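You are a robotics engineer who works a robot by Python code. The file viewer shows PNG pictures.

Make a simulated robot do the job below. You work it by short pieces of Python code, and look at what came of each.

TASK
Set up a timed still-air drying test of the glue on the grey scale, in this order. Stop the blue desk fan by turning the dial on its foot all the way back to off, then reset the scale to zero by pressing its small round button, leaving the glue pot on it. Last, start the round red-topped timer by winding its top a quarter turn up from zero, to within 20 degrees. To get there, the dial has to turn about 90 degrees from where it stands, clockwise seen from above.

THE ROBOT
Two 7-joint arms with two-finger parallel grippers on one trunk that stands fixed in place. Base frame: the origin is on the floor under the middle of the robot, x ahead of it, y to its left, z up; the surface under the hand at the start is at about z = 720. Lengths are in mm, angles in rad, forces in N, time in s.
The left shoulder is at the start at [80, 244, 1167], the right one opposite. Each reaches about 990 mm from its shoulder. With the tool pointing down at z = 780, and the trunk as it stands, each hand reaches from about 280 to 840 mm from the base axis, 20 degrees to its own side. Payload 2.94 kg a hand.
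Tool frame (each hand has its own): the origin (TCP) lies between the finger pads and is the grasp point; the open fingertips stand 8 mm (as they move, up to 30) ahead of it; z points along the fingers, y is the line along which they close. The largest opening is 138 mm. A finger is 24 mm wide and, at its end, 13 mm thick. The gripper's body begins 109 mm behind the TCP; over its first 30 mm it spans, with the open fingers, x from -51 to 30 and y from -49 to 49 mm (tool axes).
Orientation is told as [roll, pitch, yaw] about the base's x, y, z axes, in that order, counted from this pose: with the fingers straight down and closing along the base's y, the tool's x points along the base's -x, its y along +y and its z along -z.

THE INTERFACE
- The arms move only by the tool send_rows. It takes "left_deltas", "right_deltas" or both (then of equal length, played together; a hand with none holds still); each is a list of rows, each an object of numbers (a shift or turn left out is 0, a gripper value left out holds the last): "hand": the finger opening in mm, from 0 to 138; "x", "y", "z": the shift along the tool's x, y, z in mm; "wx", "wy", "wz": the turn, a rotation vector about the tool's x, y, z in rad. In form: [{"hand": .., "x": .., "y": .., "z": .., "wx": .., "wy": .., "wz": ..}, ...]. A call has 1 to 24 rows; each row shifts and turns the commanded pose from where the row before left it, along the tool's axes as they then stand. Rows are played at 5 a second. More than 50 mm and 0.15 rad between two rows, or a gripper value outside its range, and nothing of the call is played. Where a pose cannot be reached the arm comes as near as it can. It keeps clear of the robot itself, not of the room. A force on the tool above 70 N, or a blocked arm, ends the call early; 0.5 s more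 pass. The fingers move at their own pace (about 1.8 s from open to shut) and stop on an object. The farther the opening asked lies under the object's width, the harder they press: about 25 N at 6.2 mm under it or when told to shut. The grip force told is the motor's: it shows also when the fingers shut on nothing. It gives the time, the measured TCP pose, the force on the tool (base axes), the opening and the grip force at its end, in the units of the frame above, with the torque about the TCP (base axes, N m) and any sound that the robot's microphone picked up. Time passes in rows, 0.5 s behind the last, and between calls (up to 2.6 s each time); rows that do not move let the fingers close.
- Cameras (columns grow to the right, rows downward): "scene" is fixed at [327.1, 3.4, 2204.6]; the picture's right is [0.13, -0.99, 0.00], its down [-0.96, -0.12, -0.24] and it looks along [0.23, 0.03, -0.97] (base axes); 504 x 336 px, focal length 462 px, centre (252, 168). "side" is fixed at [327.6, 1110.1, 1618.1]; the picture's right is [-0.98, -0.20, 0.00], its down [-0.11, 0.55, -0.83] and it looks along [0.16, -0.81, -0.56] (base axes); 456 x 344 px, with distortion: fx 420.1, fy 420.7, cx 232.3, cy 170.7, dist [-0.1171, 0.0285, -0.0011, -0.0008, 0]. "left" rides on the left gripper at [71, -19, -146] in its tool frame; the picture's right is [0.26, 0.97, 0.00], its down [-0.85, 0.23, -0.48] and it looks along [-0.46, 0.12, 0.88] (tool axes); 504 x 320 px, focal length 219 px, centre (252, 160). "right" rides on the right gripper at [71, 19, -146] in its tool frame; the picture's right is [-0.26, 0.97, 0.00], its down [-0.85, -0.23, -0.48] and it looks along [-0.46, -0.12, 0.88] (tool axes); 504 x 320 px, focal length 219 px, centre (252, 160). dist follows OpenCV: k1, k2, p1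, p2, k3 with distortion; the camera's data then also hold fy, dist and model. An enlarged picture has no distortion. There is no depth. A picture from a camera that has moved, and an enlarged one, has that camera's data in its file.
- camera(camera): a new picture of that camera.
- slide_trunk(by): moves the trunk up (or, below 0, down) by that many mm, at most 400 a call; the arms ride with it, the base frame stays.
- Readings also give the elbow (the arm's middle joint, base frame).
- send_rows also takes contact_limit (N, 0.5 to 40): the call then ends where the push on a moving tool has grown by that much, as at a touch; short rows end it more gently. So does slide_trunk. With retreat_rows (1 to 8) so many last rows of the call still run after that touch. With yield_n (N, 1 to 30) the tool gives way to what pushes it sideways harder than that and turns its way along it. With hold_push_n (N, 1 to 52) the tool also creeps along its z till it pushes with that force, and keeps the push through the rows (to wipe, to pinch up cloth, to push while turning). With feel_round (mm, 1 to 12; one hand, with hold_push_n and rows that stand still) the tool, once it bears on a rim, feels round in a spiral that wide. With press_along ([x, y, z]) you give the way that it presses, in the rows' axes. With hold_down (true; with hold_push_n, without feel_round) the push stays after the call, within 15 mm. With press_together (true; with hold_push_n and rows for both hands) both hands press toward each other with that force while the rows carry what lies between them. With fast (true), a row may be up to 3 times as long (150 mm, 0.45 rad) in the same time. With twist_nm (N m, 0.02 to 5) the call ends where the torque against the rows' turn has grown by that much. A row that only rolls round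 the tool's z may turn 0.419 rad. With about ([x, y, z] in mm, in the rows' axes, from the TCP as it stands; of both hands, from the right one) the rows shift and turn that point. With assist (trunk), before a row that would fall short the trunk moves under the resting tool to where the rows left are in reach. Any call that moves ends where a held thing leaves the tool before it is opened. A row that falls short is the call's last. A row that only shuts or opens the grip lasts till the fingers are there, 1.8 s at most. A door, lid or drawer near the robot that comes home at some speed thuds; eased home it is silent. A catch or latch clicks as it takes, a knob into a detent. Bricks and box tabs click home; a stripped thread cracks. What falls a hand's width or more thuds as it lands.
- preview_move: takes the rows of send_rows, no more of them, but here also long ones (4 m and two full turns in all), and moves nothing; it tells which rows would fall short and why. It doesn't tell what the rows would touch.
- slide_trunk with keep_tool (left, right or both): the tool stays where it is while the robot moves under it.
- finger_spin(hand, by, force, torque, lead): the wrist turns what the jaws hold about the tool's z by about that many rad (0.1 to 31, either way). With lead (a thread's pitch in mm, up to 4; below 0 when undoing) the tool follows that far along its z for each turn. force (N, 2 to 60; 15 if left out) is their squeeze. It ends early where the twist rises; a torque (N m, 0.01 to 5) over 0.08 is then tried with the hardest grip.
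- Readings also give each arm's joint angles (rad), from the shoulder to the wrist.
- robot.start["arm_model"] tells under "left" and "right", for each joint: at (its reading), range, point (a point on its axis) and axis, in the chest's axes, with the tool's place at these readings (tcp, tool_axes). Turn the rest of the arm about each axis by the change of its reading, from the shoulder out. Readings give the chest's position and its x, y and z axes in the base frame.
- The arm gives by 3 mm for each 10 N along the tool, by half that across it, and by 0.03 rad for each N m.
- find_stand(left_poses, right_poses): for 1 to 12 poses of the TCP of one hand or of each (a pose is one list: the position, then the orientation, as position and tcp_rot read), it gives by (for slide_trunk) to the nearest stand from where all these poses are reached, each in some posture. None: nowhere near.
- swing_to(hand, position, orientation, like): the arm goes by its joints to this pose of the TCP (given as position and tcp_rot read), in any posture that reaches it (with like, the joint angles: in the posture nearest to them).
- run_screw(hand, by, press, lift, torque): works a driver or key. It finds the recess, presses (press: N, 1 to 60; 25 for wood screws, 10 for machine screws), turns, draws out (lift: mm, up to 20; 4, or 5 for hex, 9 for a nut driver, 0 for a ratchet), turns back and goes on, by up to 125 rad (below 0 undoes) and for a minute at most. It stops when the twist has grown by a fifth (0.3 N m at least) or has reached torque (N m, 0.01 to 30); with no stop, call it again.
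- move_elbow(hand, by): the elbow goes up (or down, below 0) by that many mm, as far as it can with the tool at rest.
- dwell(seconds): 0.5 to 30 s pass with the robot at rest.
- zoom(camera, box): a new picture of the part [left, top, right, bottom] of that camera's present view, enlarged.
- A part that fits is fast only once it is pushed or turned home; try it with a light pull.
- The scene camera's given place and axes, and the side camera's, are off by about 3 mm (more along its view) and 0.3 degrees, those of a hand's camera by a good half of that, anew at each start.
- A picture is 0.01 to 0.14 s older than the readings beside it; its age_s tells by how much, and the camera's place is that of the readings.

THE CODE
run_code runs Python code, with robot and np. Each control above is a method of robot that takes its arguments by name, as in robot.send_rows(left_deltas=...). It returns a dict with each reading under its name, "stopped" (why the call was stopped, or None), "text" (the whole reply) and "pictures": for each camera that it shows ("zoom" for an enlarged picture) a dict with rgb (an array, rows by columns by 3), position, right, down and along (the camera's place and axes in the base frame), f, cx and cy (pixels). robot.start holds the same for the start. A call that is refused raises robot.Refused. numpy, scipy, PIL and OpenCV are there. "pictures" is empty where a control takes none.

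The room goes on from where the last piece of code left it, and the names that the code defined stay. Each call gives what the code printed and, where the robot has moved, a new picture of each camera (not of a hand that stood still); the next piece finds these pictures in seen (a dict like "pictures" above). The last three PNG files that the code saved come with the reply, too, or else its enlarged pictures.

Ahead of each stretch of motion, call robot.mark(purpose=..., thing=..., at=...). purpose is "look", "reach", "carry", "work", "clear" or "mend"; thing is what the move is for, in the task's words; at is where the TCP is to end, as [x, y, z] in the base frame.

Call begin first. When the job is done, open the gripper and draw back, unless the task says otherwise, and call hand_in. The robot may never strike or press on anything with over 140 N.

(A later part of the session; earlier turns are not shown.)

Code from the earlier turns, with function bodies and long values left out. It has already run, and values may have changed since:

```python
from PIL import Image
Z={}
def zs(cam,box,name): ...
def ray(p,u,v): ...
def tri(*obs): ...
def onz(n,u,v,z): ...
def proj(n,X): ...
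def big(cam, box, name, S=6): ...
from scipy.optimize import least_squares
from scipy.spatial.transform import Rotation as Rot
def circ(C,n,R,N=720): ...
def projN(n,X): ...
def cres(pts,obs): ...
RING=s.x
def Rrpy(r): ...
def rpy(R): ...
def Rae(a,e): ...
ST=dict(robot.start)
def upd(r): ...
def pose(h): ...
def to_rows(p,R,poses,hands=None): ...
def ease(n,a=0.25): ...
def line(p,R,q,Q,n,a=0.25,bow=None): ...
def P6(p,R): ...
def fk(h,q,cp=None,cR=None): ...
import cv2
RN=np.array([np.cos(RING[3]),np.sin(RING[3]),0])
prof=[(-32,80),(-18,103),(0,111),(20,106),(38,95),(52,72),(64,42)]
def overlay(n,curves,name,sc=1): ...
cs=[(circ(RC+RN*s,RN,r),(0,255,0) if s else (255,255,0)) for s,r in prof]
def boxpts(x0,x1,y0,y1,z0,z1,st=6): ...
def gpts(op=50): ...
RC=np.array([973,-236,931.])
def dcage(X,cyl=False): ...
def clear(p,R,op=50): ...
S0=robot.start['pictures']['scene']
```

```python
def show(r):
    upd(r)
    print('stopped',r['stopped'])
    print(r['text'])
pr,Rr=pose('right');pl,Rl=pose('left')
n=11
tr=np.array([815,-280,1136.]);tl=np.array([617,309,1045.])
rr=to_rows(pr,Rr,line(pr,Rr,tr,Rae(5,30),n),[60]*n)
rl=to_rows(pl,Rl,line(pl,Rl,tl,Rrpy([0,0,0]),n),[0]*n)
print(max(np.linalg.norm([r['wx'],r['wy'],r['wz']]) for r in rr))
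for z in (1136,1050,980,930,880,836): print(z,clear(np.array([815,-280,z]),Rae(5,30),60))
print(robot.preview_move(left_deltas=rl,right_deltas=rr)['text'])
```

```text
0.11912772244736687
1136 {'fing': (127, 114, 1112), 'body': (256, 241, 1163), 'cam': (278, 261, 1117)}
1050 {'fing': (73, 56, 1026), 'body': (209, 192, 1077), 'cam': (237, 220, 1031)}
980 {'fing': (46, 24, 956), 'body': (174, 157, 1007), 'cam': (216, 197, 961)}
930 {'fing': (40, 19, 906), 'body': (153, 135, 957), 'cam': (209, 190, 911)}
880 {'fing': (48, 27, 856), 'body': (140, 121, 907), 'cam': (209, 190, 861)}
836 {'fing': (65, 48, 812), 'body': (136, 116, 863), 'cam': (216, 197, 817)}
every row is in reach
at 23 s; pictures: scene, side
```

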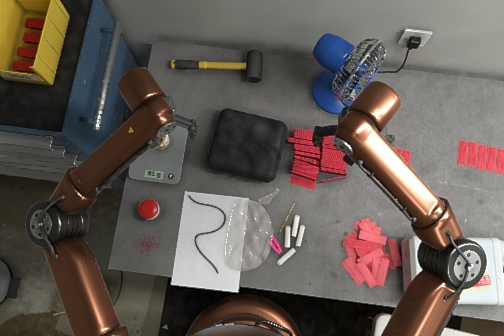

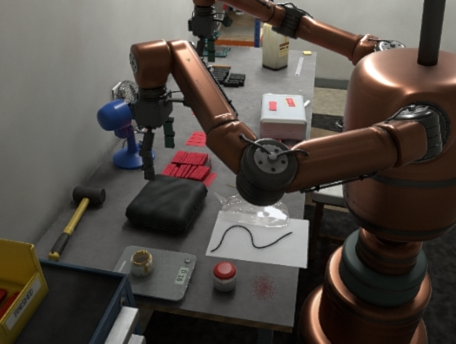

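```python
tr=np.array([800,-285,1130.])
rr=to_rows(pr,Rr,line(pr,Rr,tr,Rae(5,30),n),[60]*n)
robot.mark(purpose='reach',thing="dial on the blue desk fan's foot",at=[800,-285,980])
show(robot.send_rows(left_deltas=rl,right_deltas=rr))
```

```text
stopped None
time: 26.5
left_position: [615.0, 308.9, 1046.3]
left_tcp_rot: [0.004, 0.001, 0.0]
left_wrist_force: [0.7, 0.0, -0.5]
left_moment: [0.01, -0.01, 0.01]
left_opening: 0.2
left_grasp_force: 18.9
left_joint angles: [1.482, 1.229, -1.0, 1.784, 1.745, -1.778, 0.911]
left_elbow: [330.8, 513.3, 1223.9]
right_position: [799.3, -284.4, 1130.9]
right_tcp_rot: [-0.004, -1.044, 0.092]
right_wrist_force: [0.3, 0.1, -0.4]
right_moment: [0.01, -0.02, 0.0]
right_opening: 60.6
right_grasp_force: 0.1
right_joint angles: [1.239, 1.22, -0.922, 1.901, 0.745, -1.044, 1.045]
right_elbow: [318.2, -533.6, 1164.0]
left joints allow a turn about the tool's z of: [3.84, -2.094]
right joints allow a turn about the tool's z of: [4.538, -5.061]
trunk travel left (down, up): [-325.0, 409.0]
chest position: [37.8, 0.0, 1159.2]
chest axes: [[0.9948, 0.0, -0.1017], [0.0, 1.0, 0.0], [0.1017, 0.0, 0.9948]]
at 26 s; pictures: scene, right, left, side
```

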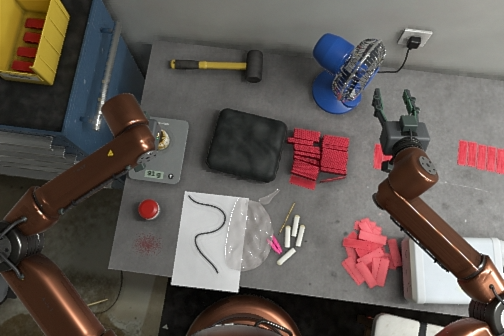

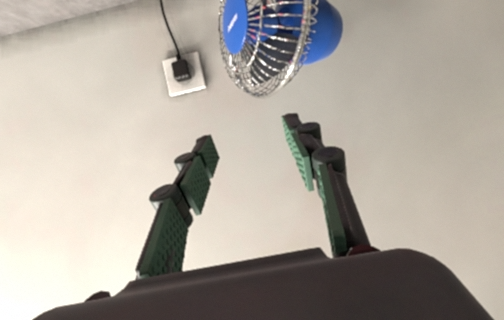

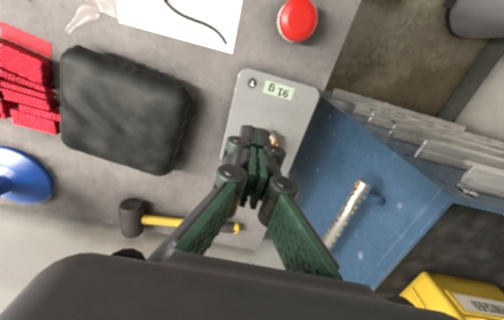

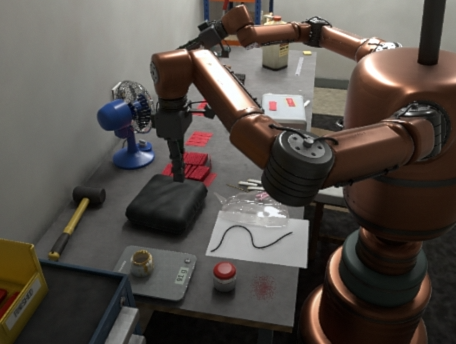

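```python
Z['R1']=seen['right'];Z['L1']=seen['left']
zs('side',[122,134,156,162],'d_dial2');zs('scene',[328,76,368,112],'s_dial2');zs('side',[95,76,165,172],'d_fan2');
```

```text
d_dial2 (347, 456, 3) {'position': array([ 327.6, 1110.1, 1618.1]), 'right': array([-0.9808, -0.1952,  0.    ]), 'down': array([-0.109 ,  0.5479, -0.8294]), 'along': array([ 0.1619, -0.8135, -0.5586]), 'f': 5164.6, 'cx': 1381.8, 'cy': 453.7, 'age_s': 0.114}
s_dial2 (336, 504, 3) {'position': array([ 327.1,    3.4, 2204.6]), 'right': array([ 0.1274, -0.9918,  0.    ]), 'down': array([-0.9637, -0.1238, -0.2367]), 'along': array([ 0.2347,  0.0302, -0.9716]), 'f': 4308.0, 'cx': -644.0, 'cy': 858.7, 'age_s': 0.093}
d_fan2 (347, 456, 3) {'position': array([ 327.6, 1110.1, 1618.1]), 'right': array([-0.9808, -0.1952,  0.    ]), 'down': array([-0.109 ,  0.5479, -0.8294]), 'along': array([ 0.1619, -0.8135, -0.5586]), 'f': 1494.0, 'cx': 596.2, 'cy': 341.7, 'age_s': 0.097}
at 29 s; pictures: d_dial2.png, s_dial2.png, d_fan2.png
```

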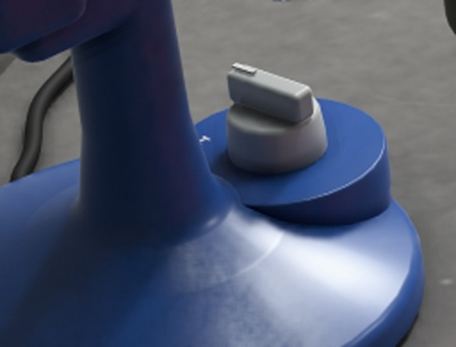

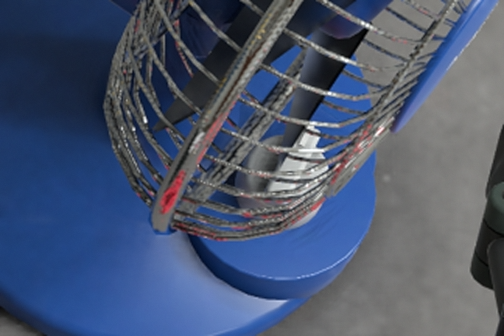

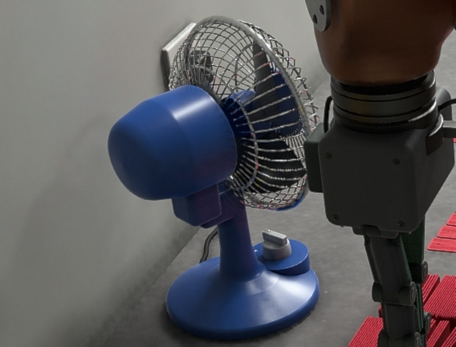

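```python
robot.mark(purpose='reach',thing="dial on the blue desk fan's foot",at=[800,-285,960])
show(robot.slide_trunk(by=-170))
```

```text
stopped None
time: 31.6
left_position: [616.1, 308.7, 874.0]
left_tcp_rot: [0.002, 0.003, 0.002]
left_wrist_force: [0.2, -0.2, -0.4]
left_moment: [0.01, 0.02, 0.03]
left_opening: 0.2
left_grasp_force: 19.2
left_joint angles: [1.391, 1.306, -0.642, 2.002, 1.754, -1.922, 1.049]
left_elbow: [373.5, 541.3, 1007.3]
right_position: [800.2, -284.9, 960.0]
right_tcp_rot: [-0.004, -1.044, 0.092]
right_wrist_force: [0.5, -0.7, -0.4]
right_moment: [-0.01, 0.0, 0.0]
right_opening: 60.6
right_grasp_force: 0.1
right_joint angles: [1.077, 1.124, -0.44, 2.093, 0.681, -1.335, 0.895]
right_elbow: [367.0, -527.3, 903.4]
trunk travel left (down, up): [-155.0, 579.0]
chest position: [96.7, 0.6, 987.8]
chest axes: [[0.9636, 0.0, -0.2674], [0.0, 1.0, 0.0], [0.2674, 0.0, 0.9636]]
at 32 s; pictures: scene, right, left, side
```

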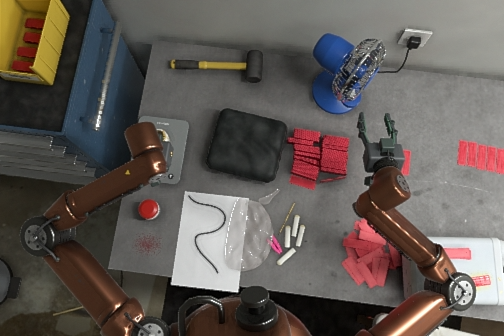

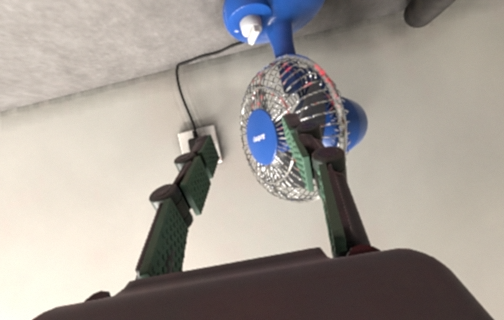

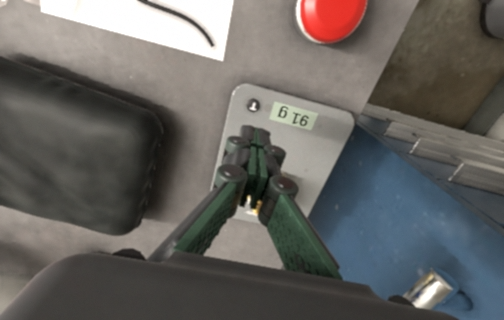

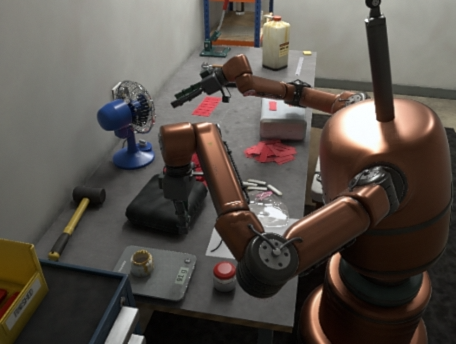

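```python
Z['R2']=seen['right'];Z['L2']=seen['left']
zs('right',[218,0,298,52],'r_dial2');zs('side',[245,70,345,150],'d_elbow');zs('scene',[380,215,504,330],'s_elbow')
```

```text
r_dial2 (320, 504, 3) {'position': array([ 637.6, -280.3,  972.1]), 'right': array([0.0449, 0.9734, 0.2247]), 'down': array([ 0.0362, -0.2264,  0.9734]), 'along': array([ 0.9983, -0.0355, -0.0453]), 'f': 1347.8, 'cx': 215.1, 'cy': 984.6, 'age_s': 0.1}
d_elbow (347, 456, 3) {'position': array([ 327.6, 1110.1, 1618.1]), 'right': array([-0.9808, -0.1952,  0.    ]), 'down': array([-0.109 ,  0.5479, -0.8294]), 'along': array([ 0.1619, -0.8135, -0.5586]), 'f': 1789.6, 'cx': -43.0, 'cy': 434.6, 'age_s': 0.105}
s_elbow (336, 504, 3) {'position': array([ 327.1,    3.4, 2204.6]), 'right': array([ 0.1274, -0.9918,  0.    ]), 'down': array([-0.9637, -0.1238, -0.2367]), 'along': array([ 0.2347,  0.0302, -0.9716]), 'f': 1348.6, 'cx': -232.3, 'cy': -137.3, 'age_s': 0.094}
at 34 s; pictures: r_dial2.png, d_elbow.png, s_elbow.png
```

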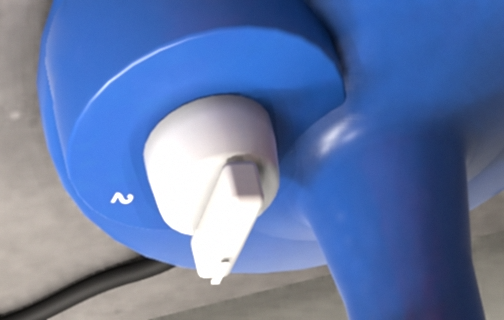

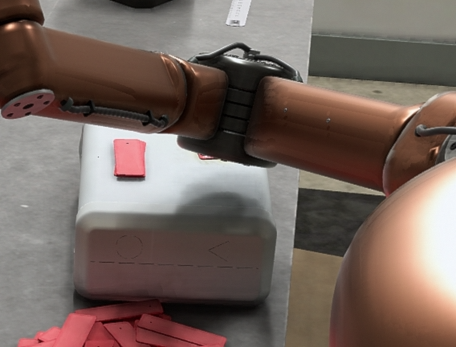

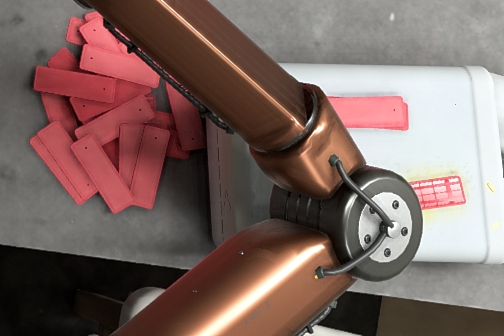

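```python
print('label2',tri(('r_dial',160,241),('r_dial2',122,198)))
print('ridge tail top',tri(('r_dial',232,196),('r_dial2',248,196)))
pl={'r_dial':[(106,200),(113,158),(135,124),(170,99),(225,87),(275,100),(315,128),(338,158)],'r_dial2':[(72,135),(88,103),(125,69),(170,44),(225,28),(275,30),(315,50),(338,80)]}
f=lambda x:cres(circ(x[:3],[0,0,1],x[3]),pl)
s=least_squares(f,[957,-248,752,34]);print('plinth',s.x.round(1),f(s.x).round(1));PL=s.x
pl2={'d_dial2':[(215,112),(350,106),(378,125),(386,150),(370,180),(330,199),(280,207),(245,203)]}
f=lambda x:cres(circ([x[0],x[1],PL[2]],[0,0,1],x[2]),pl2)
s=least_squares(f,[957,-248,34]);print('plinth side',s.x.round(1),f(s.x).round(1));PS=s.x
pl3={'s_dial2':[(376,190),(368,232),(340,262),(290,278),(240,270),(205,243)]}
f=lambda x:cres(circ([x[0],x[1],PL[2]],[0,0,1],x[2]),pl3)
s=least_squares(f,[957,-248,34]);print('plinth scene',s.x.round(1),f(s.x).round(1));PC=s.x
kb={'r_dial':[(172,190),(190,158),(222,145),(255,151),(277,178)],'r_dial2':[(146,150),(160,122),(190,102),(228,94),(258,102),(272,122)]}
f=lambda x:cres(circ([x[0],x[1],PL[2]],[0,0,1],x[2]),kb)
s=least_squares(f,[957,-248,16]);print('knob base',s.x.round(1),f(s.x).round(1))
def pol(X,C): d=X[:2]-C[:2];return np.hypot(*d).round(1),np.degrees(np.arctan2(d[1],d[0])).round(1)
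print('2:',pol(onz('r_dial',160,241,PL[2]),PL),pol(onz('r_dial2',122,198,PL[2]),PL),' 1:',pol(onz('d_dial2',204,138,PL[2]),PS))
for z in(774,776,778,780):
    a,b=onz('d_dial2',233,68,z),onz('d_dial2',307,91,z);c,d=onz('r_dial2',213,280,z),onz('r_dial2',248,196,z)
    print(z,a,b,pol(a,b),c,d,pol(c,d))
```

```text
label2 (array([ 968.2, -269.9,  758.4]), [0.5, 0.5])
ridge tail top (array([ 941.8, -242.2,  782.3]), [0.6, 0.6])
plinth [ 956.  -247.6  756.9   33.7] [0.  0.6 0.2 0.5 1.  0.  0.2 0.9 0.2 0.3 0.2 0.3 0.2 0.  0.8 0.4]
plinth side [ 965.1 -246.6   35.2] [0.8 0.  0.7 0.4 1.4 0.8 0.  1.5]
plinth scene [ 965.4 -249.3   34.9] [0.2 0.4 0.  0.3 0.2 0. ]
knob base [ 957.3 -246.9   15.6] [0.1 0.2 0.7 0.8 0.2 0.1 0.1 0.4 0.5 0.5 0.2]
2: (np.float64(25.6), np.float64(-59.4)) (np.float64(27.1), np.float64(-56.5))  1: (np.float64(27.9), np.float64(-8.2))
774 [ 987.4 -268.2  774. ] [ 958.  -258.7  774. ] (np.float64(30.9), np.float64(-17.9)) [ 987.5 -251.2  774. ] [ 955.6 -241.1  774. ] (np.float64(33.5), np.float64(-17.6))
776 [ 985.8 -265.   776. ] [ 956.5 -255.4  776. ] (np.float64(30.8), np.float64(-18.1)) [ 983.9 -251.5  776. ] [ 952.4 -241.4  776. ] (np.float64(33.1), np.float64(-17.8))
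778 [ 984.3 -261.7  778. ] [ 955.  -252.2  778. ] (np.float64(30.8), np.float64(-18.0)) [ 980.4 -251.8  778. ] [ 949.2 -241.8  778. ] (np.float64(32.8), np.float64(-17.8))
780 [ 982.7 -258.4  780. ] [ 953.5 -248.9  780. ] (np.float64(30.7), np.float64(-18.0)) [ 976.9 -252.1  780. ] [ 946.  -242.2  780. ] (np.float64(32.4), np.float64(-17.8))
at 34 s; pictures: none, as the robot has not moved
```

```python
zs('side',[165,55,255,115],'d_rh');zs('scene',[345,108,420,185],'s_rh');zs('side',[150,160,215,245],'d_lh')
pr,Rr=pose('right');pl_,Rl=pose('left')
def bx(x0,x1,y0,y1,z0,z1):
    return np.array([[x0,y0,z0],[x1,y0,z0],[x1,y1,z0],[x0,y1,z0],[x0,y0,z0],[x0,y0,z1],[x1,y0,z1],[x1,y0,z0],[x1,y0,z1],[x1,y1,z1],[x1,y1,z0],[x1,y1,z1],[x0,y1,z1],[x0,y1,z0],[x0,y1,z1],[x0,y0,z1]],float)
def hm(p,R,op,sy): return [(p+b@R.T,c) for b,c in[(bx(-51,30,-49,49,-139,-109),(0,255,0)),(bx(-12,12,op/2,op/2+13,0,25),(255,255,0)),(bx(-12,12,-op/2-13,-op/2,0,25),(255,255,0)),(bx(70,72,19*sy-1,19*sy+1,-147,-145),(255,0,255))]]
overlay('d_rh',hm(pr,Rr,60.6,1),'o1',2);overlay('s_rh',hm(pr,Rr,60.6,1),'o2',2);overlay('d_lh',hm(pl_,Rl,0,-1),'o3',2)
```

```text
d_rh (347, 456, 3) {'position': array([ 327.6, 1110.1, 1618.1]), 'right': array([-0.9808, -0.1952,  0.    ]), 'down': array([-0.109 ,  0.5479, -0.8294]), 'along': array([ 0.1619, -0.8135, -0.5586]), 'f': 2107.4, 'cx': 341.0, 'cy': 605.9, 'age_s': 0.119}
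s_rh (336, 504, 3) {'position': array([ 327.1,    3.4, 2204.6]), 'right': array([ 0.1274, -0.9918,  0.    ]), 'down': array([-0.9637, -0.1238, -0.2367]), 'along': array([ 0.2347,  0.0302, -0.9716]), 'f': 2014.2, 'cx': -317.5, 'cy': 261.8, 'age_s': 0.098}
d_lh (347, 456, 3) {'position': array([ 327.6, 1110.1, 1618.1]), 'right': array([-0.9808, -0.1952,  0.    ]), 'down': array([-0.109 ,  0.5479, -0.8294]), 'along': array([ 0.1619, -0.8135, -0.5586]), 'f': 1702.3, 'cx': 431.1, 'cy': 43.3, 'age_s': 0.105}
at 36 s; pictures: o1.png, o2.png, o3.png
```

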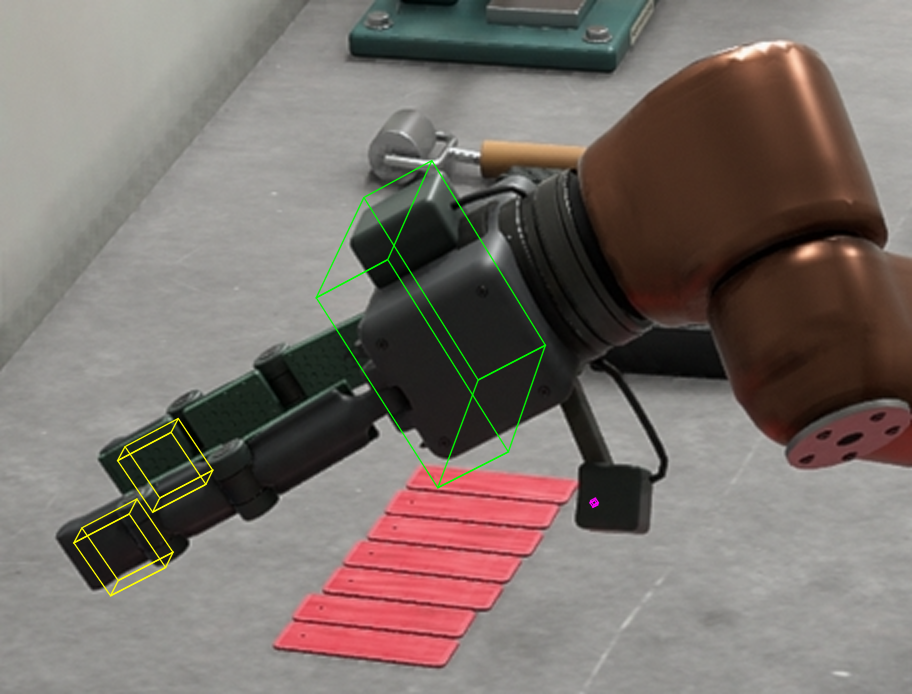

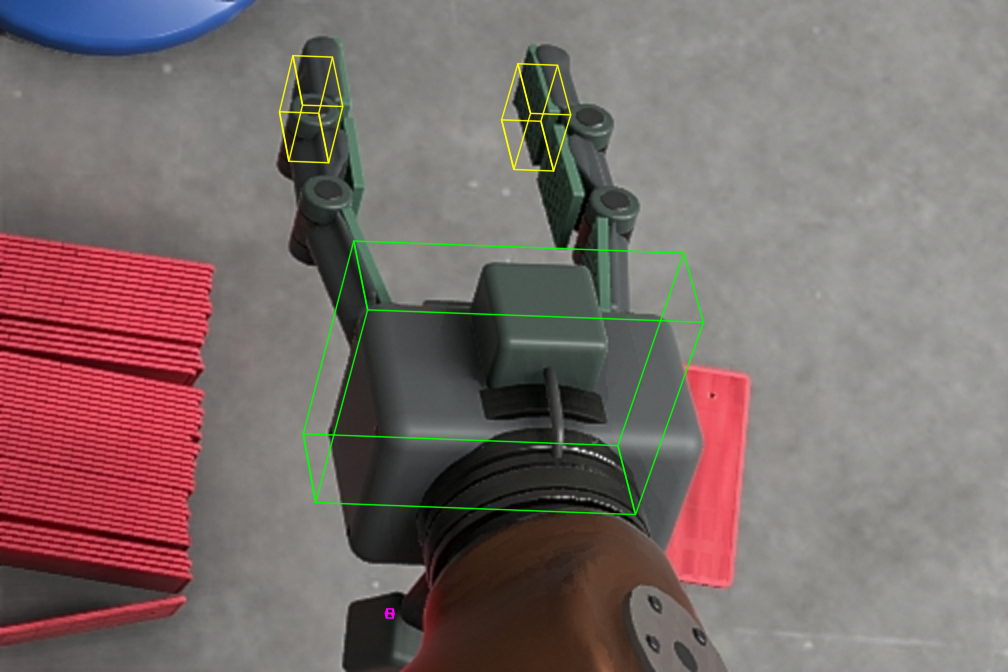

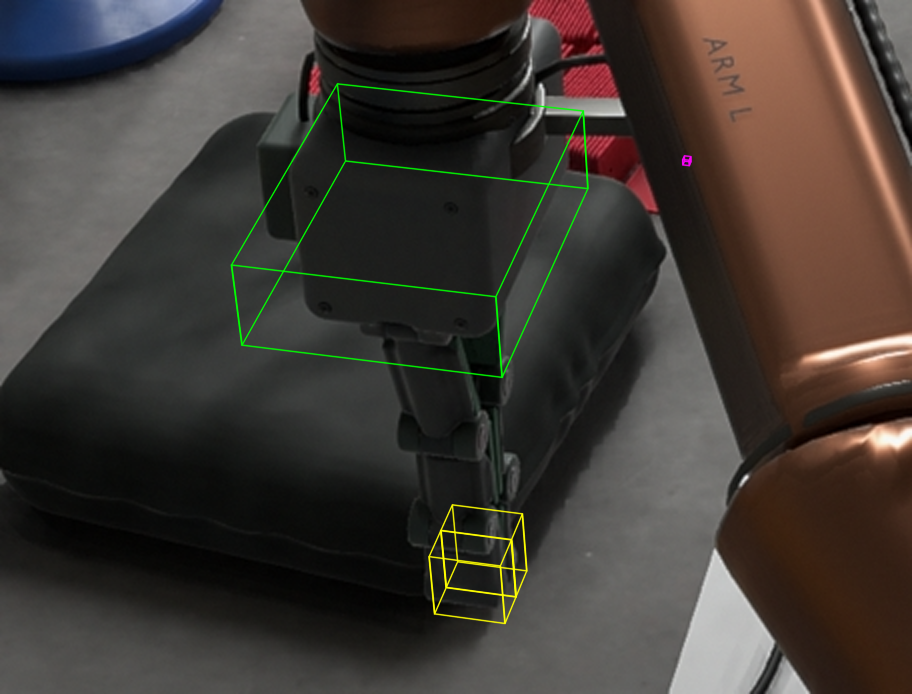

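```python
zs('right',[180,100,330,190],'r_tips');zs('left',[215,85,305,165],'l_tips')
def gpts(op=50):
    return {'fing':np.vstack([boxpts(-12,12,-op/2-14,op/2+14,-20,28),boxpts(-16,16,-op/2-24,op/2+24,-109,-20)]),'body':np.vstack([boxpts(-32,32,-49,49,-175,-109),boxpts(-52,-30,-18,18,-152,-112)]),'cam':boxpts(55,92,0,38,-175,-135)}
K=np.array([957.5,-247.3,757.])
def grip_pose(a,e,L=27,u=5,h=3.5):
    R=Rae(a,e);hd=np.array([np.cos(np.radians(a)),np.sin(np.radians(a)),0])
    return K+hd*u+[0,0,h]-R@np.array([12,0,L]),R
for e in(22,25,28):
    for a in(-18,-10,0,10,30,60):
        p,R=grip_pose(a,e);print(e,a,p.round(),clear(p,R,32))
pr,Rr=pose('right')
for e in(22,26):
    p,R=grip_pose(-5,e)
    Ps=[(p-[70,0,-15],R),(p,R)]+[grip_pose(a,e) for a in(10,20,30,40,50,55,60,65,70,75)]
    print(robot.preview_move(right_deltas=to_rows(pr,Rr,Ps))['text'])
```

```text
r_tips (320, 504, 3) {'position': array([ 637.2, -280.3,  971.7]), 'right': array([0.046 , 0.9736, 0.2237]), 'down': array([ 0.0356, -0.2255,  0.9736]), 'along': array([ 0.9983, -0.0368, -0.0449]), 'f': 735.9, 'cx': 241.9, 'cy': 210.4, 'age_s': 0.106}
l_tips (320, 504, 3) {'position': array([ 545.9,  289.1, 1020.8]), 'right': array([-0.2637,  0.9646,  0.0042]), 'down': array([0.8495, 0.2302, 0.4747]), 'along': array([ 0.457 ,  0.1288, -0.8801]), 'f': 876.1, 'cx': 220.0, 'cy': 300.0, 'age_s': 0.109}
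22 -18 [ 943. -242.  782.] {'fing': (24, 22, 760), 'body': (20, 13, 793), 'cam': (121, 117, 747)}
22 -10 [ 942. -245.  782.] {'fing': (25, 21, 760), 'body': (25, 12, 793), 'cam': (125, 115, 747)}
22 0 [ 942. -247.  782.] {'fing': (27, 20, 760), 'body': (34, 13, 793), 'cam': (129, 115, 747)}
22 10 [ 942. -250.  782.] {'fing': (29, 20, 760), 'body': (42, 22, 793), 'cam': (134, 117, 747)}
22 30 [ 944. -255.  782.] {'fing': (32, 19, 760), 'body': (59, 43, 793), 'cam': (147, 126, 747)}
22 60 [ 950. -261.  782.] {'fing': (35, 18, 760), 'body': (72, 71, 793), 'cam': (157, 140, 747)}
25 -18 [ 944. -243.  783.] {'fing': (21, 19, 760), 'body': (13, 5, 800), 'cam': (114, 110, 756)}
25 -10 [ 943. -245.  783.] {'fing': (22, 18, 760), 'body': (17, 4, 800), 'cam': (118, 108, 756)}
25 0 [ 943. -247.  783.] {'fing': (24, 17, 760), 'body': (27, 6, 800), 'cam': (122, 109, 756)}
25 10 [ 943. -250.  783.] {'fing': (27, 16, 760), 'body': (35, 17, 800), 'cam': (128, 111, 756)}
25 30 [ 945. -254.  783.] {'fing': (29, 16, 760), 'body': (52, 37, 800), 'cam': (142, 120, 756)}
25 60 [ 950. -260.  783.] {'fing': (32, 16, 760), 'body': (65, 65, 800), 'cam': (153, 136, 756)}
28 -18 [ 945. -243.  784.] {'fing': (17, 15, 760), 'body': (5, -2, 807), 'cam': (107, 103, 766)}
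28 -10 [ 944. -245.  784.] {'fing': (19, 14, 760), 'body': (11, -2, 807), 'cam': (112, 101, 766)}
28 0 [ 944. -247.  784.] {'fing': (21, 13, 760), 'body': (20, -1, 807), 'cam': (116, 102, 766)}
28 10 [ 944. -250.  784.] {'fing': (24, 13, 760), 'body': (28, 13, 807), 'cam': (122, 104, 766)}
28 30 [ 946. -254.  784.] {'fing': (27, 13, 760), 'body': (45, 31, 807), 'cam': (136, 114, 766)}
28 60 [ 951. -259.  784.] {'fing': (29, 12, 760), 'body': (58, 59, 807), 'cam': (148, 132, 766)}
right hand would fall short: row 10, 11, 12 (row 10: joint 3 at its end (1 is at the shoulder); short by 2.0 mm and 0.087 rad; the last pose is in reach with the trunk moved by -150.0 mm; with assist the robot looks for a place from which the rows are in reach)
right hand would fall short: row 10, 11, 12 (row 10: the arm is stretched; short by 1.0 mm and 0.07 rad; the last pose is in reach with the trunk moved by -150.0 mm; with assist the robot looks for a place from which the rows are in reach)
at 39 s; pictures: scene, side, r_tips.png, l_tips.png
```

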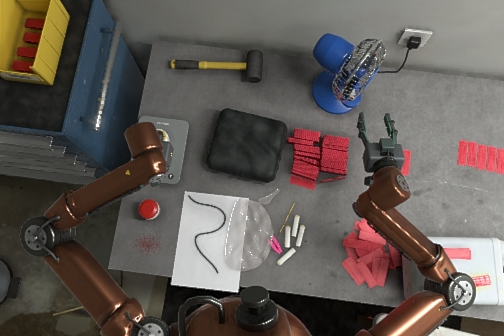

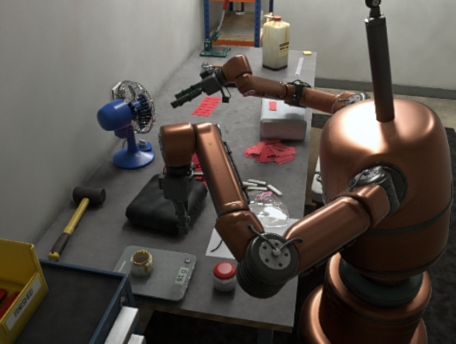

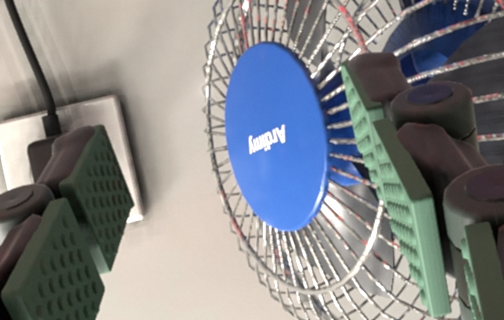

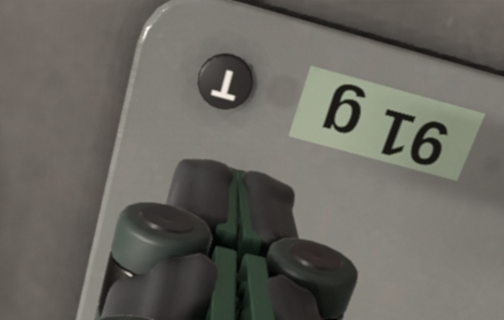

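```python
def tool_pt(n,u,v,p,R,axis,val):
    o,d=ray(Z[n],u,v);o=R.T@(o-p);d=R.T@d;return (o+d*(val-o[axis])/d[axis]).round(1)
print('right tips',tool_pt('r_tips',103,126,pr,Rr,0,11.5),tool_pt('r_tips',343,67,pr,Rr,0,11.5),tool_pt('r_tips',133,205,pr,Rr,0,-11.5))
print('left tips',tool_pt('l_tips',238,171,pl_,Rl,0,11.5))
def jac(h,q,cp=None,cR=None):
    p,R,pts=fk(h,q,cp,cR);J=np.zeros((6,7));Je=np.zeros((3,7))
    for i in range(7):
        q2=np.array(q,float);q2[i]+=1e-5;p2,R2,pts2=fk(h,q2,cp,cR)
        J[:3,i]=(p2-p)/1e-5/1000;J[3:,i]=Rot.from_matrix(R2@R.T).as_rotvec()/1e-5;Je[:,i]=(pts2[3]-pts[3])/1e-5
    return p,R,J,Je,pts
def track(h,q,poses,cp=None,cR=None):
    q=np.array(q,float);out=[]
    for P,Q in poses:
        for it in range(6):
            p,R,J,Je,pts=jac(h,q,cp,cR);er=np.r_[(P-p)/1000,Rot.from_matrix(Q@R.T).as_rotvec()]
            q+=J.T@np.linalg.solve(J@J.T+1e-5*np.eye(6),er)
        out.append((q.copy(),fk(h,q,cp,cR)[2][3]))
    return out
def elbow_by(h,q,by):
    q=np.array(q,float);p0,R0_,_,_,pts=jac(h,q);z0=pts[3][2]
    for it in range(400):
        p,R,J,Je,pts=jac(h,q)
        if pts[3][2]-z0>=by:break
        nv=np.linalg.svd(J)[2][-1];nv*=np.sign((Je@nv)[2]);q=track(h,q+nv*0.02,[(p0,R0_)])[0][0]
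    return q
s=robot.start
o=track('right',s['right_joint angles'],line(np.array(s['right_position']),Rrpy(s['right_tcp_rot']),tr,Rae(5,30),20),np.array(s['chest position']),np.array(s['chest axes']).T)
print('check first move',o[-1][0].round(2),o[-1][1].round())
p,R=grip_pose(-12,25);pre=p-70*np.array([np.cos(np.radians(-12)),np.sin(np.radians(-12)),0])+[0,0,18]
path=line(pr,Rr,pre,R,10)+line(pre,R,p,R,3)+[grip_pose(a,25) for a in range(-6,61,6)]
for by in(0,100,160):
    q=elbow_by('right',ST['right_joint angles'],by);print(by,q.round(2))
    for qq,e_ in track('right',q,path)[::3]: print('   ',qq.round(2),e_.round())
```

```text
right tips [ 11.5 -34.7  32.7] [11.5 28.5 30.4] [-11.5 -34.2  30.5]
left tips [11.5  1.  23.8]
check first move [ 1.17  1.17 -0.8   1.89  0.74 -1.1   0.98] [ 325. -527. 1142.]
0 [ 1.08  1.12 -0.44  2.09  0.68 -1.34  0.9 ]
    [ 1.08  1.11 -0.46  2.08  0.65 -1.34  0.91] [ 373. -524.  900.]
    [ 1.07  0.98 -0.58  2.01  0.4  -1.34  1.02] [ 389. -494.  862.]
    [ 1.06  0.84 -0.69  1.86  0.16 -1.33  1.14] [ 404. -453.  824.]
    [ 1.06  0.74 -0.75  1.73  0.02 -1.32  1.22] [ 412. -422.  802.]
    [ 1.14  0.68 -0.78  1.44  0.04 -1.12  1.21] [ 435. -397.  815.]
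    [ 1.1   0.85 -0.78  1.52  0.28 -0.8   0.98] [ 411. -452.  834.]
    [ 1.19  1.03 -0.95  1.48  0.78 -0.43  0.61] [ 404. -491.  891.]
    [ 1.37  1.06 -1.02  1.22  2.04 -0.49 -0.65] [ 426. -482.  944.]
    [ 1.55  0.71 -0.59  0.34  2.05 -1.23 -1.36] [ 495. -363.  954.]
100 [ 1.32  1.39 -0.85  2.11  0.74 -1.09  1.14]
    [ 1.32  1.37 -0.86  2.1   0.71 -1.1   1.16] [ 348. -556.  999.]
    [ 1.28  1.22 -0.94  2.03  0.48 -1.18  1.29] [ 381. -529.  954.]
    [ 1.25  1.04 -1.02  1.89  0.26 -1.25  1.41] [ 411. -489.  906.]
    [ 1.24  0.92 -1.07  1.76  0.13 -1.28  1.49] [ 428. -457.  877.]
    [ 1.29  0.84 -1.09  1.47  0.15 -1.09  1.45] [ 448. -427.  876.]
    [ 1.25  0.99 -1.1   1.52  0.26 -0.7   1.28] [ 420. -475.  895.]
    [ 1.36  1.11 -1.29  1.45  0.58 -0.26  0.99] [ 412. -498.  941.]
    [ 1.82  1.06 -2.15  1.2   0.94  0.45  0.95] [ 451. -451. 1041.]
    [ 1.65  0.71 -2.64  0.34  1.06  1.22  1.28] [ 491. -369.  940.]
160 [ 1.62  1.5  -1.26  2.12  0.73 -0.94  1.3 ]
    [ 1.61  1.48 -1.26  2.11  0.71 -0.96  1.32] [ 336. -557. 1060.]
    [ 1.54  1.33 -1.3   2.04  0.49 -1.06  1.49] [ 377. -534. 1023.]
    [ 1.47  1.15 -1.35  1.91  0.3  -1.17  1.63] [ 417. -497.  977.]
    [ 1.44  1.02 -1.38  1.79  0.21 -1.23  1.71] [ 439. -466.  945.]
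    [ 1.46  0.92 -1.39  1.5   0.23 -1.04  1.66] [ 458. -436.  935.]
    [ 1.43  1.06 -1.4   1.52  0.21 -0.63  1.54] [ 429. -480.  947.]
    [ 1.46  1.13 -1.49  1.4   0.31 -0.15  1.37] [ 418. -495.  967.]
    [ 1.61  1.09 -1.8   1.11  0.4   0.41  1.3 ] [ 438. -472.  993.]
    [ 1.65  0.74 -2.47  0.37  0.9   1.19  1.29] [ 489. -377.  944.]
at 39 s; pictures: none, as the robot has not moved
```

```python
robot.mark(purpose='reach',thing="dial on the blue desk fan's foot",at=[880,-232,800])
show(robot.move_elbow(hand='right',by=160))
pr,Rr=pose('right')
A0,E0=-12,25
p,R=grip_pose(A0,E0,L=29.5);hd=np.array([np.cos(np.radians(A0)),np.sin(np.radians(A0)),0]);pre=p-62*hd+[0,0,14]
path=line(pr,Rr,pre,R,10,bow=[-25,-12,-12])
for P,Q in path: print(P.round(),clear(P,Q,55))
```

```text
stopped None
time: 40.7
left_position: [618.3, 308.9, 872.5]
left_tcp_rot: [0.002, 0.003, 0.0]
left_wrist_force: [-0.7, 0.1, -0.9]
left_moment: [-0.01, 0.02, 0.01]
left_opening: 0.2
left_grasp_force: 19.2
left_joint angles: [1.398, 1.312, -0.632, 2.009, 1.761, -1.927, 1.056]
left_elbow: [372.1, 542.0, 1001.8]
right_position: [802.4, -285.8, 956.2]
right_tcp_rot: [-0.003, -1.042, 0.09]
right_wrist_force: [-0.1, 0.3, -0.5]
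right_moment: [0.0, -0.07, 0.03]
right_opening: 60.6
right_grasp_force: 0.1
right_joint angles: [1.611, 1.508, -1.232, 2.133, 0.74, -0.956, 1.288]
right_elbow: [330.3, -562.0, 1056.0]
trunk travel left (down, up): [-155.0, 579.0]
chest position: [102.3, -0.9, 981.9]
chest axes: [[0.9609, 0.0, -0.2769], [0.0, 1.0, -0.0001], [0.2769, 0.0, 0.9609]]
[ 802. -285.  947.] {'fing': (55, 34, 923), 'body': (175, 156, 974), 'cam': (227, 207, 935)}
[ 801. -284.  930.] {'fing': (54, 33, 906), 'body': (169, 150, 956), 'cam': (225, 205, 917)}
[ 803. -281.  907.] {'fing': (52, 30, 883), 'body': (159, 141, 932), 'cam': (220, 200, 892)}
[ 808. -276.  885.] {'fing': (49, 27, 861), 'body': (149, 131, 909), 'cam': (213, 195, 868)}
[ 816. -270.  865.] {'fing': (45, 25, 841), 'body': (137, 119, 887), 'cam': (205, 188, 846)}
[ 828. -263.  846.] {'fing': (40, 26, 823), 'body': (123, 105, 867), 'cam': (195, 180, 825)}
[ 842. -254.  829.] {'fing': (38, 27, 805), 'body': (108, 90, 848), 'cam': (185, 172, 806)}
[ 859. -243.  813.] {'fing': (38, 31, 790), 'body': (90, 74, 831), 'cam': (175, 163, 788)}
[ 873. -235.  803.] {'fing': (38, 34, 780), 'body': (78, 65, 820), 'cam': (168, 156, 777)}
[ 881. -231.  798.] {'fing': (39, 35, 775), 'body': (71, 60, 815), 'cam': (163, 153, 772)}
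at 41 s; pictures: scene, side
```

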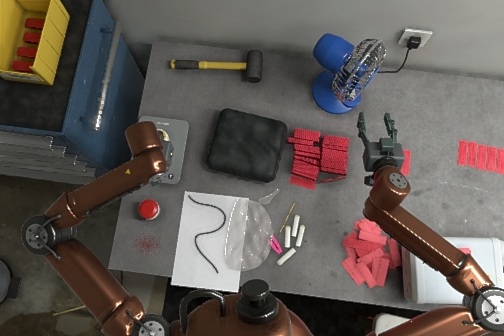

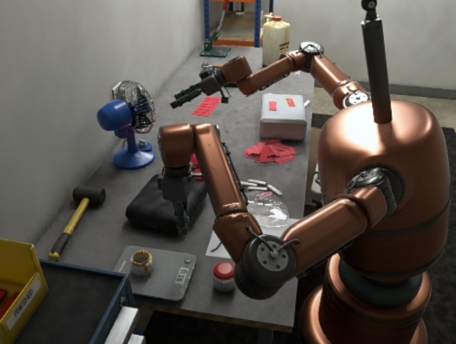

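```python
# silhouette points of the stem -> axis, radius profile
def sil(n,u,v,C):
    o,d=ray(Z[n],u,v);t=((C[:2]-o[:2])@d[:2])/(d[:2]@d[:2]);X=o+d*t
    return X[2],np.cross(d[:2]/np.linalg.norm(d[:2]),X[:2]-C[:2])
off=np.array([965.1,-246.6])-K[:2]
Rr_=[(352,318),(338,280),(322,240),(306,205),(297,180),(470,318),(468,270),(465,220),(464,170),(467,140)]
Dd=[(74,60),(77,110),(79,160),(77,200),(170,20),(180,70),(192,120),(206,160),(222,188)]
def fs(x):
    r=[]
    for n,pts,o in(('r_dial2',Rr_,0),('d_dial2',Dd,off)):
        for u,v in pts:
            z,s=sil(n,u,v,x[:2]+o);r.append(abs(s)-np.polyval(x[2:],(z-780)/20))
    return np.array(r)
import warnings;warnings.filterwarnings('ignore')
s=least_squares(fs,[985,-203,0,0,19]);print(s.x.round(1),fs(s.x).round(1));SC=s.x[:2]
for n,pts,o in(('r_dial2',Rr_,0),('d_dial2',Dd,off)): print([np.round(sil(n,u,v,SC+o),1).tolist() for u,v in pts])
print(pol(SC,K))
```

```text
[ 9.837e+02 -2.024e+02  7.000e-01 -3.000e+00  1.810e+01] [-0.4 -0.5 -0.8 -1.  -1.9 -2.6 -1.3 -0.7 -0.2  0.8  0.8  1.3  1.1  1.2
  0.2  0.6  0.4  0.7  2.3]
[[793.6, -16.0], [782.7, -17.2], [771.1, -18.8], [760.7, -20.7], [753.5, -21.5], [804.3, 12.9], [792.2, 15.2], [779.7, 17.4], [767.3, 20.1], [760.4, 22.6]]
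[[816.1, 15.7], [798.3, 17.3], [780.3, 19.2], [766.0, 21.8], [825.8, -15.1], [807.7, -15.9], [789.2, -17.3], [774.1, -19.8], [763.2, -23.5]]
(np.float64(51.9), np.float64(59.8))
at 41 s; pictures: none, as the robot has not moved
```

```python
A0,E0=-18,20
def rg(a,e=E0,u=5,zc=773.,L=29.):
    return grip_pose(a,e,L=L,u=u,h=zc-K[2])
for a in(-18,0,20,40,60): print(a,rg(a)[0].round(),clear(*rg(a),22))
p,R=rg(A0);hd=np.array([np.cos(np.radians(A0)),np.sin(np.radians(A0)),0]);pre=p-55*hd+[0,0,8]
n=11
path=line(pr,Rr,pre,R,n,bow=[-25,-12,-10])
print([min(v[0] for v in clear(P,Q,40).values()) for P,Q in path],clear(pre,R,22))
pv=robot.preview_move(right_deltas=to_rows(pr,Rr,path+[(p,R)]+[rg(a) for a in(-5,10,20,30,40,50,55,60,65)]))['text'];print(pv)
o=track('right',ST['right_joint angles'],path+[(p,R)]+[rg(a) for a in range(-12,61,6)]);print([e_.round().tolist() for q_,e_ in o[::3]])
```

```text
-18 [ 940. -242.  794.] {'fing': (14, 13, 773), 'body': (22, 13, 801), 'cam': (118, 114, 754)}
0 [ 939. -247.  794.] {'fing': (18, 11, 773), 'body': (36, 15, 801), 'cam': (126, 112, 754)}
20 [ 940. -254.  794.] {'fing': (22, 10, 773), 'body': (54, 37, 801), 'cam': (139, 119, 754)}
40 [ 944. -259.  794.] {'fing': (25, 9, 773), 'body': (69, 58, 801), 'cam': (151, 130, 754)}
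60 [ 948. -263.  794.] {'fing': (25, 8, 773), 'body': (76, 77, 801), 'cam': (157, 140, 754)}
[57, 55, 52, 48, 43, 38, 31, 28, 27, 28, 30] {'fing': (29, 28, 781), 'body': (71, 63, 809), 'cam': (159, 153, 762)}
right hand would fall short: row 21 (row 21: the arm is stretched; short by 1.0 mm and 0.07 rad; the last pose is in reach with the trunk moved by -150.0 mm; with assist the robot looks for a place from which the rows are in reach)
[[337.0, -561.0, 1053.0], [365.0, -548.0, 1016.0], [413.0, -509.0, 967.0], [455.0, -451.0, 928.0], [459.0, -445.0, 926.0], [426.0, -491.0, 939.0], [409.0, -509.0, 940.0], [424.0, -494.0, 939.0], [485.0, -389.0, 909.0]]
at 43 s; pictures: scene, side
```

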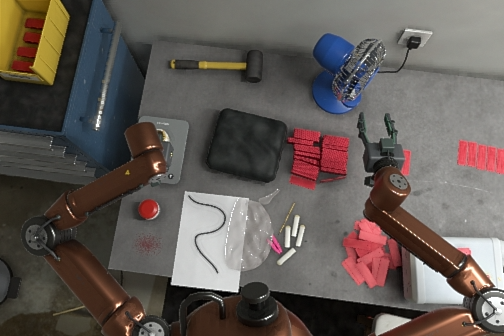

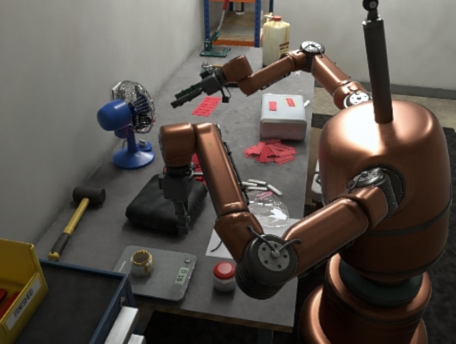

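```python
robot.mark(purpose='reach',thing="dial on the blue desk fan's foot",at=[float(v) for v in pre.round()])
show(robot.send_rows(right_deltas=to_rows(pr,Rr,path,[24]*n)))
print(pre,rpy(R))
zs('right',[205,85,305,165],'r_dial3');zs('side',[120,120,200,175],'d_dial3')
```

```text
stopped None
time: 45.6
left_position: [616.9, 308.9, 876.1]
left_tcp_rot: [0.002, 0.003, 0.0]
left_wrist_force: [1.1, -0.4, 0.3]
left_moment: [0.0, -0.03, -0.01]
left_opening: 0.2
left_grasp_force: 19.1
left_joint angles: [1.401, 1.311, -0.632, 2.005, 1.765, -1.93, 1.054]
left_elbow: [370.4, 539.2, 1002.1]
right_position: [886.3, -222.3, 806.0]
right_tcp_rot: [0.016, -1.224, -0.335]
right_wrist_force: [-0.4, 0.4, -0.1]
right_moment: [0.0, 0.01, 0.0]
right_opening: 24.5
right_grasp_force: 0.1
right_joint angles: [1.44, 0.929, -1.363, 1.717, 0.115, -1.361, 1.768]
right_elbow: [456.8, -438.0, 919.9]
right joints allow a turn about the tool's z of: [2.793, -5.585]
trunk travel left (down, up): [-150.0, 584.0]
chest position: [98.9, 0.7, 982.8]
chest axes: [[0.9616, -0.0001, -0.2743], [0.0, 1.0, -0.0002], [0.2743, 0.0002, 0.9616]]
[ 887.9332171  -224.69638203  802.19489561] [-2.77555756e-17 -1.22173048e+00 -3.14159265e-01]
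r_dial3 (320, 504, 3) {'position': array([ 739.3, -154.5,  788.5]), 'right': array([0.3837, 0.8885, 0.2517]), 'down': array([-0.2239, -0.175 ,  0.9588]), 'along': array([ 0.8959, -0.4243,  0.1319]), 'f': 876.1, 'cx': 240.0, 'cy': 300.0, 'age_s': 0.118}
d_dial3 (347, 456, 3) {'position': array([ 327.6, 1110.1, 1618.1]), 'right': array([-0.9808, -0.1952,  0.    ]), 'down': array([-0.109 ,  0.5479, -0.8294]), 'along': array([ 0.1619, -0.8135, -0.5586]), 'f': 2363.2, 'cx': 637.6, 'cy': 304.6, 'age_s': 0.107}
at 46 s; pictures: scene, right, side, r_dial3.png, d_dial3.png
```

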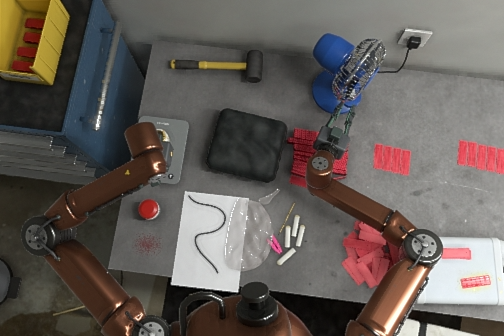

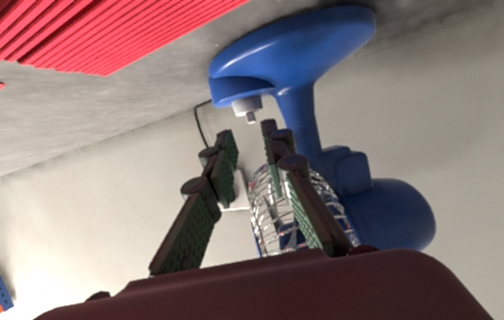

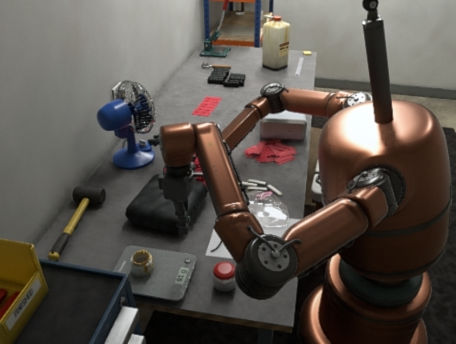

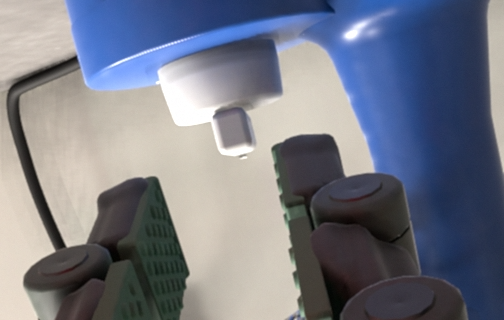

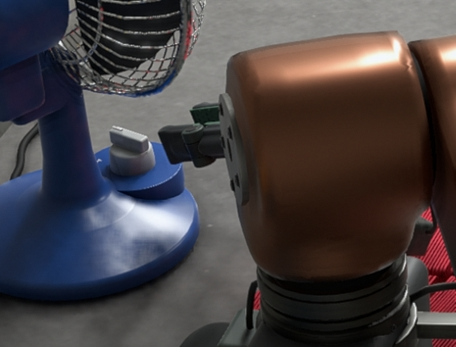

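```python
pr,Rr=pose('right')
zs('side',[132,132,168,160],'d_dial4')
def knobm(K,az,o=np.zeros(3)):
    K=K+o;Rz=Rot.from_euler('z',az,degrees=True).as_matrix()
    return [(circ(K,[0,0,1],15.6,60),(0,255,0)),(circ(K+[0,0,14],[0,0,1],14.3,60),(0,255,0)),(K+bx(-15,15,-4.3,4.3,14,25)@Rz.T,(255,0,0)),(circ(K,[0,0,1],34,60),(0,255,255))]
def pads(p,R,op,L=29.5,o=np.zeros(3)): return [(o+p+bx(-12,12,s*op/2,s*op/2,0,L)@R.T,(255,255,0)) for s in(-1,1)]
overlay('r_dial3',knobm(K,-18)+pads(pr,Rr,24.5),'o1',2)
overlay('d_dial4',knobm(K,-18)+pads(pr,Rr,24.5),'o2',2)
```

```text
d_dial4 (347, 456, 3) {'position': array([ 327.6, 1110.1, 1618.1]), 'right': array([-0.9808, -0.1952,  0.    ]), 'down': array([-0.109 ,  0.5479, -0.8294]), 'along': array([ 0.1619, -0.8135, -0.5586]), 'f': 5164.6, 'cx': 1244.8, 'cy': 478.4, 'age_s': 0.104}
at 48 s; pictures: d_dial4.png, o1.png, o2.png
```

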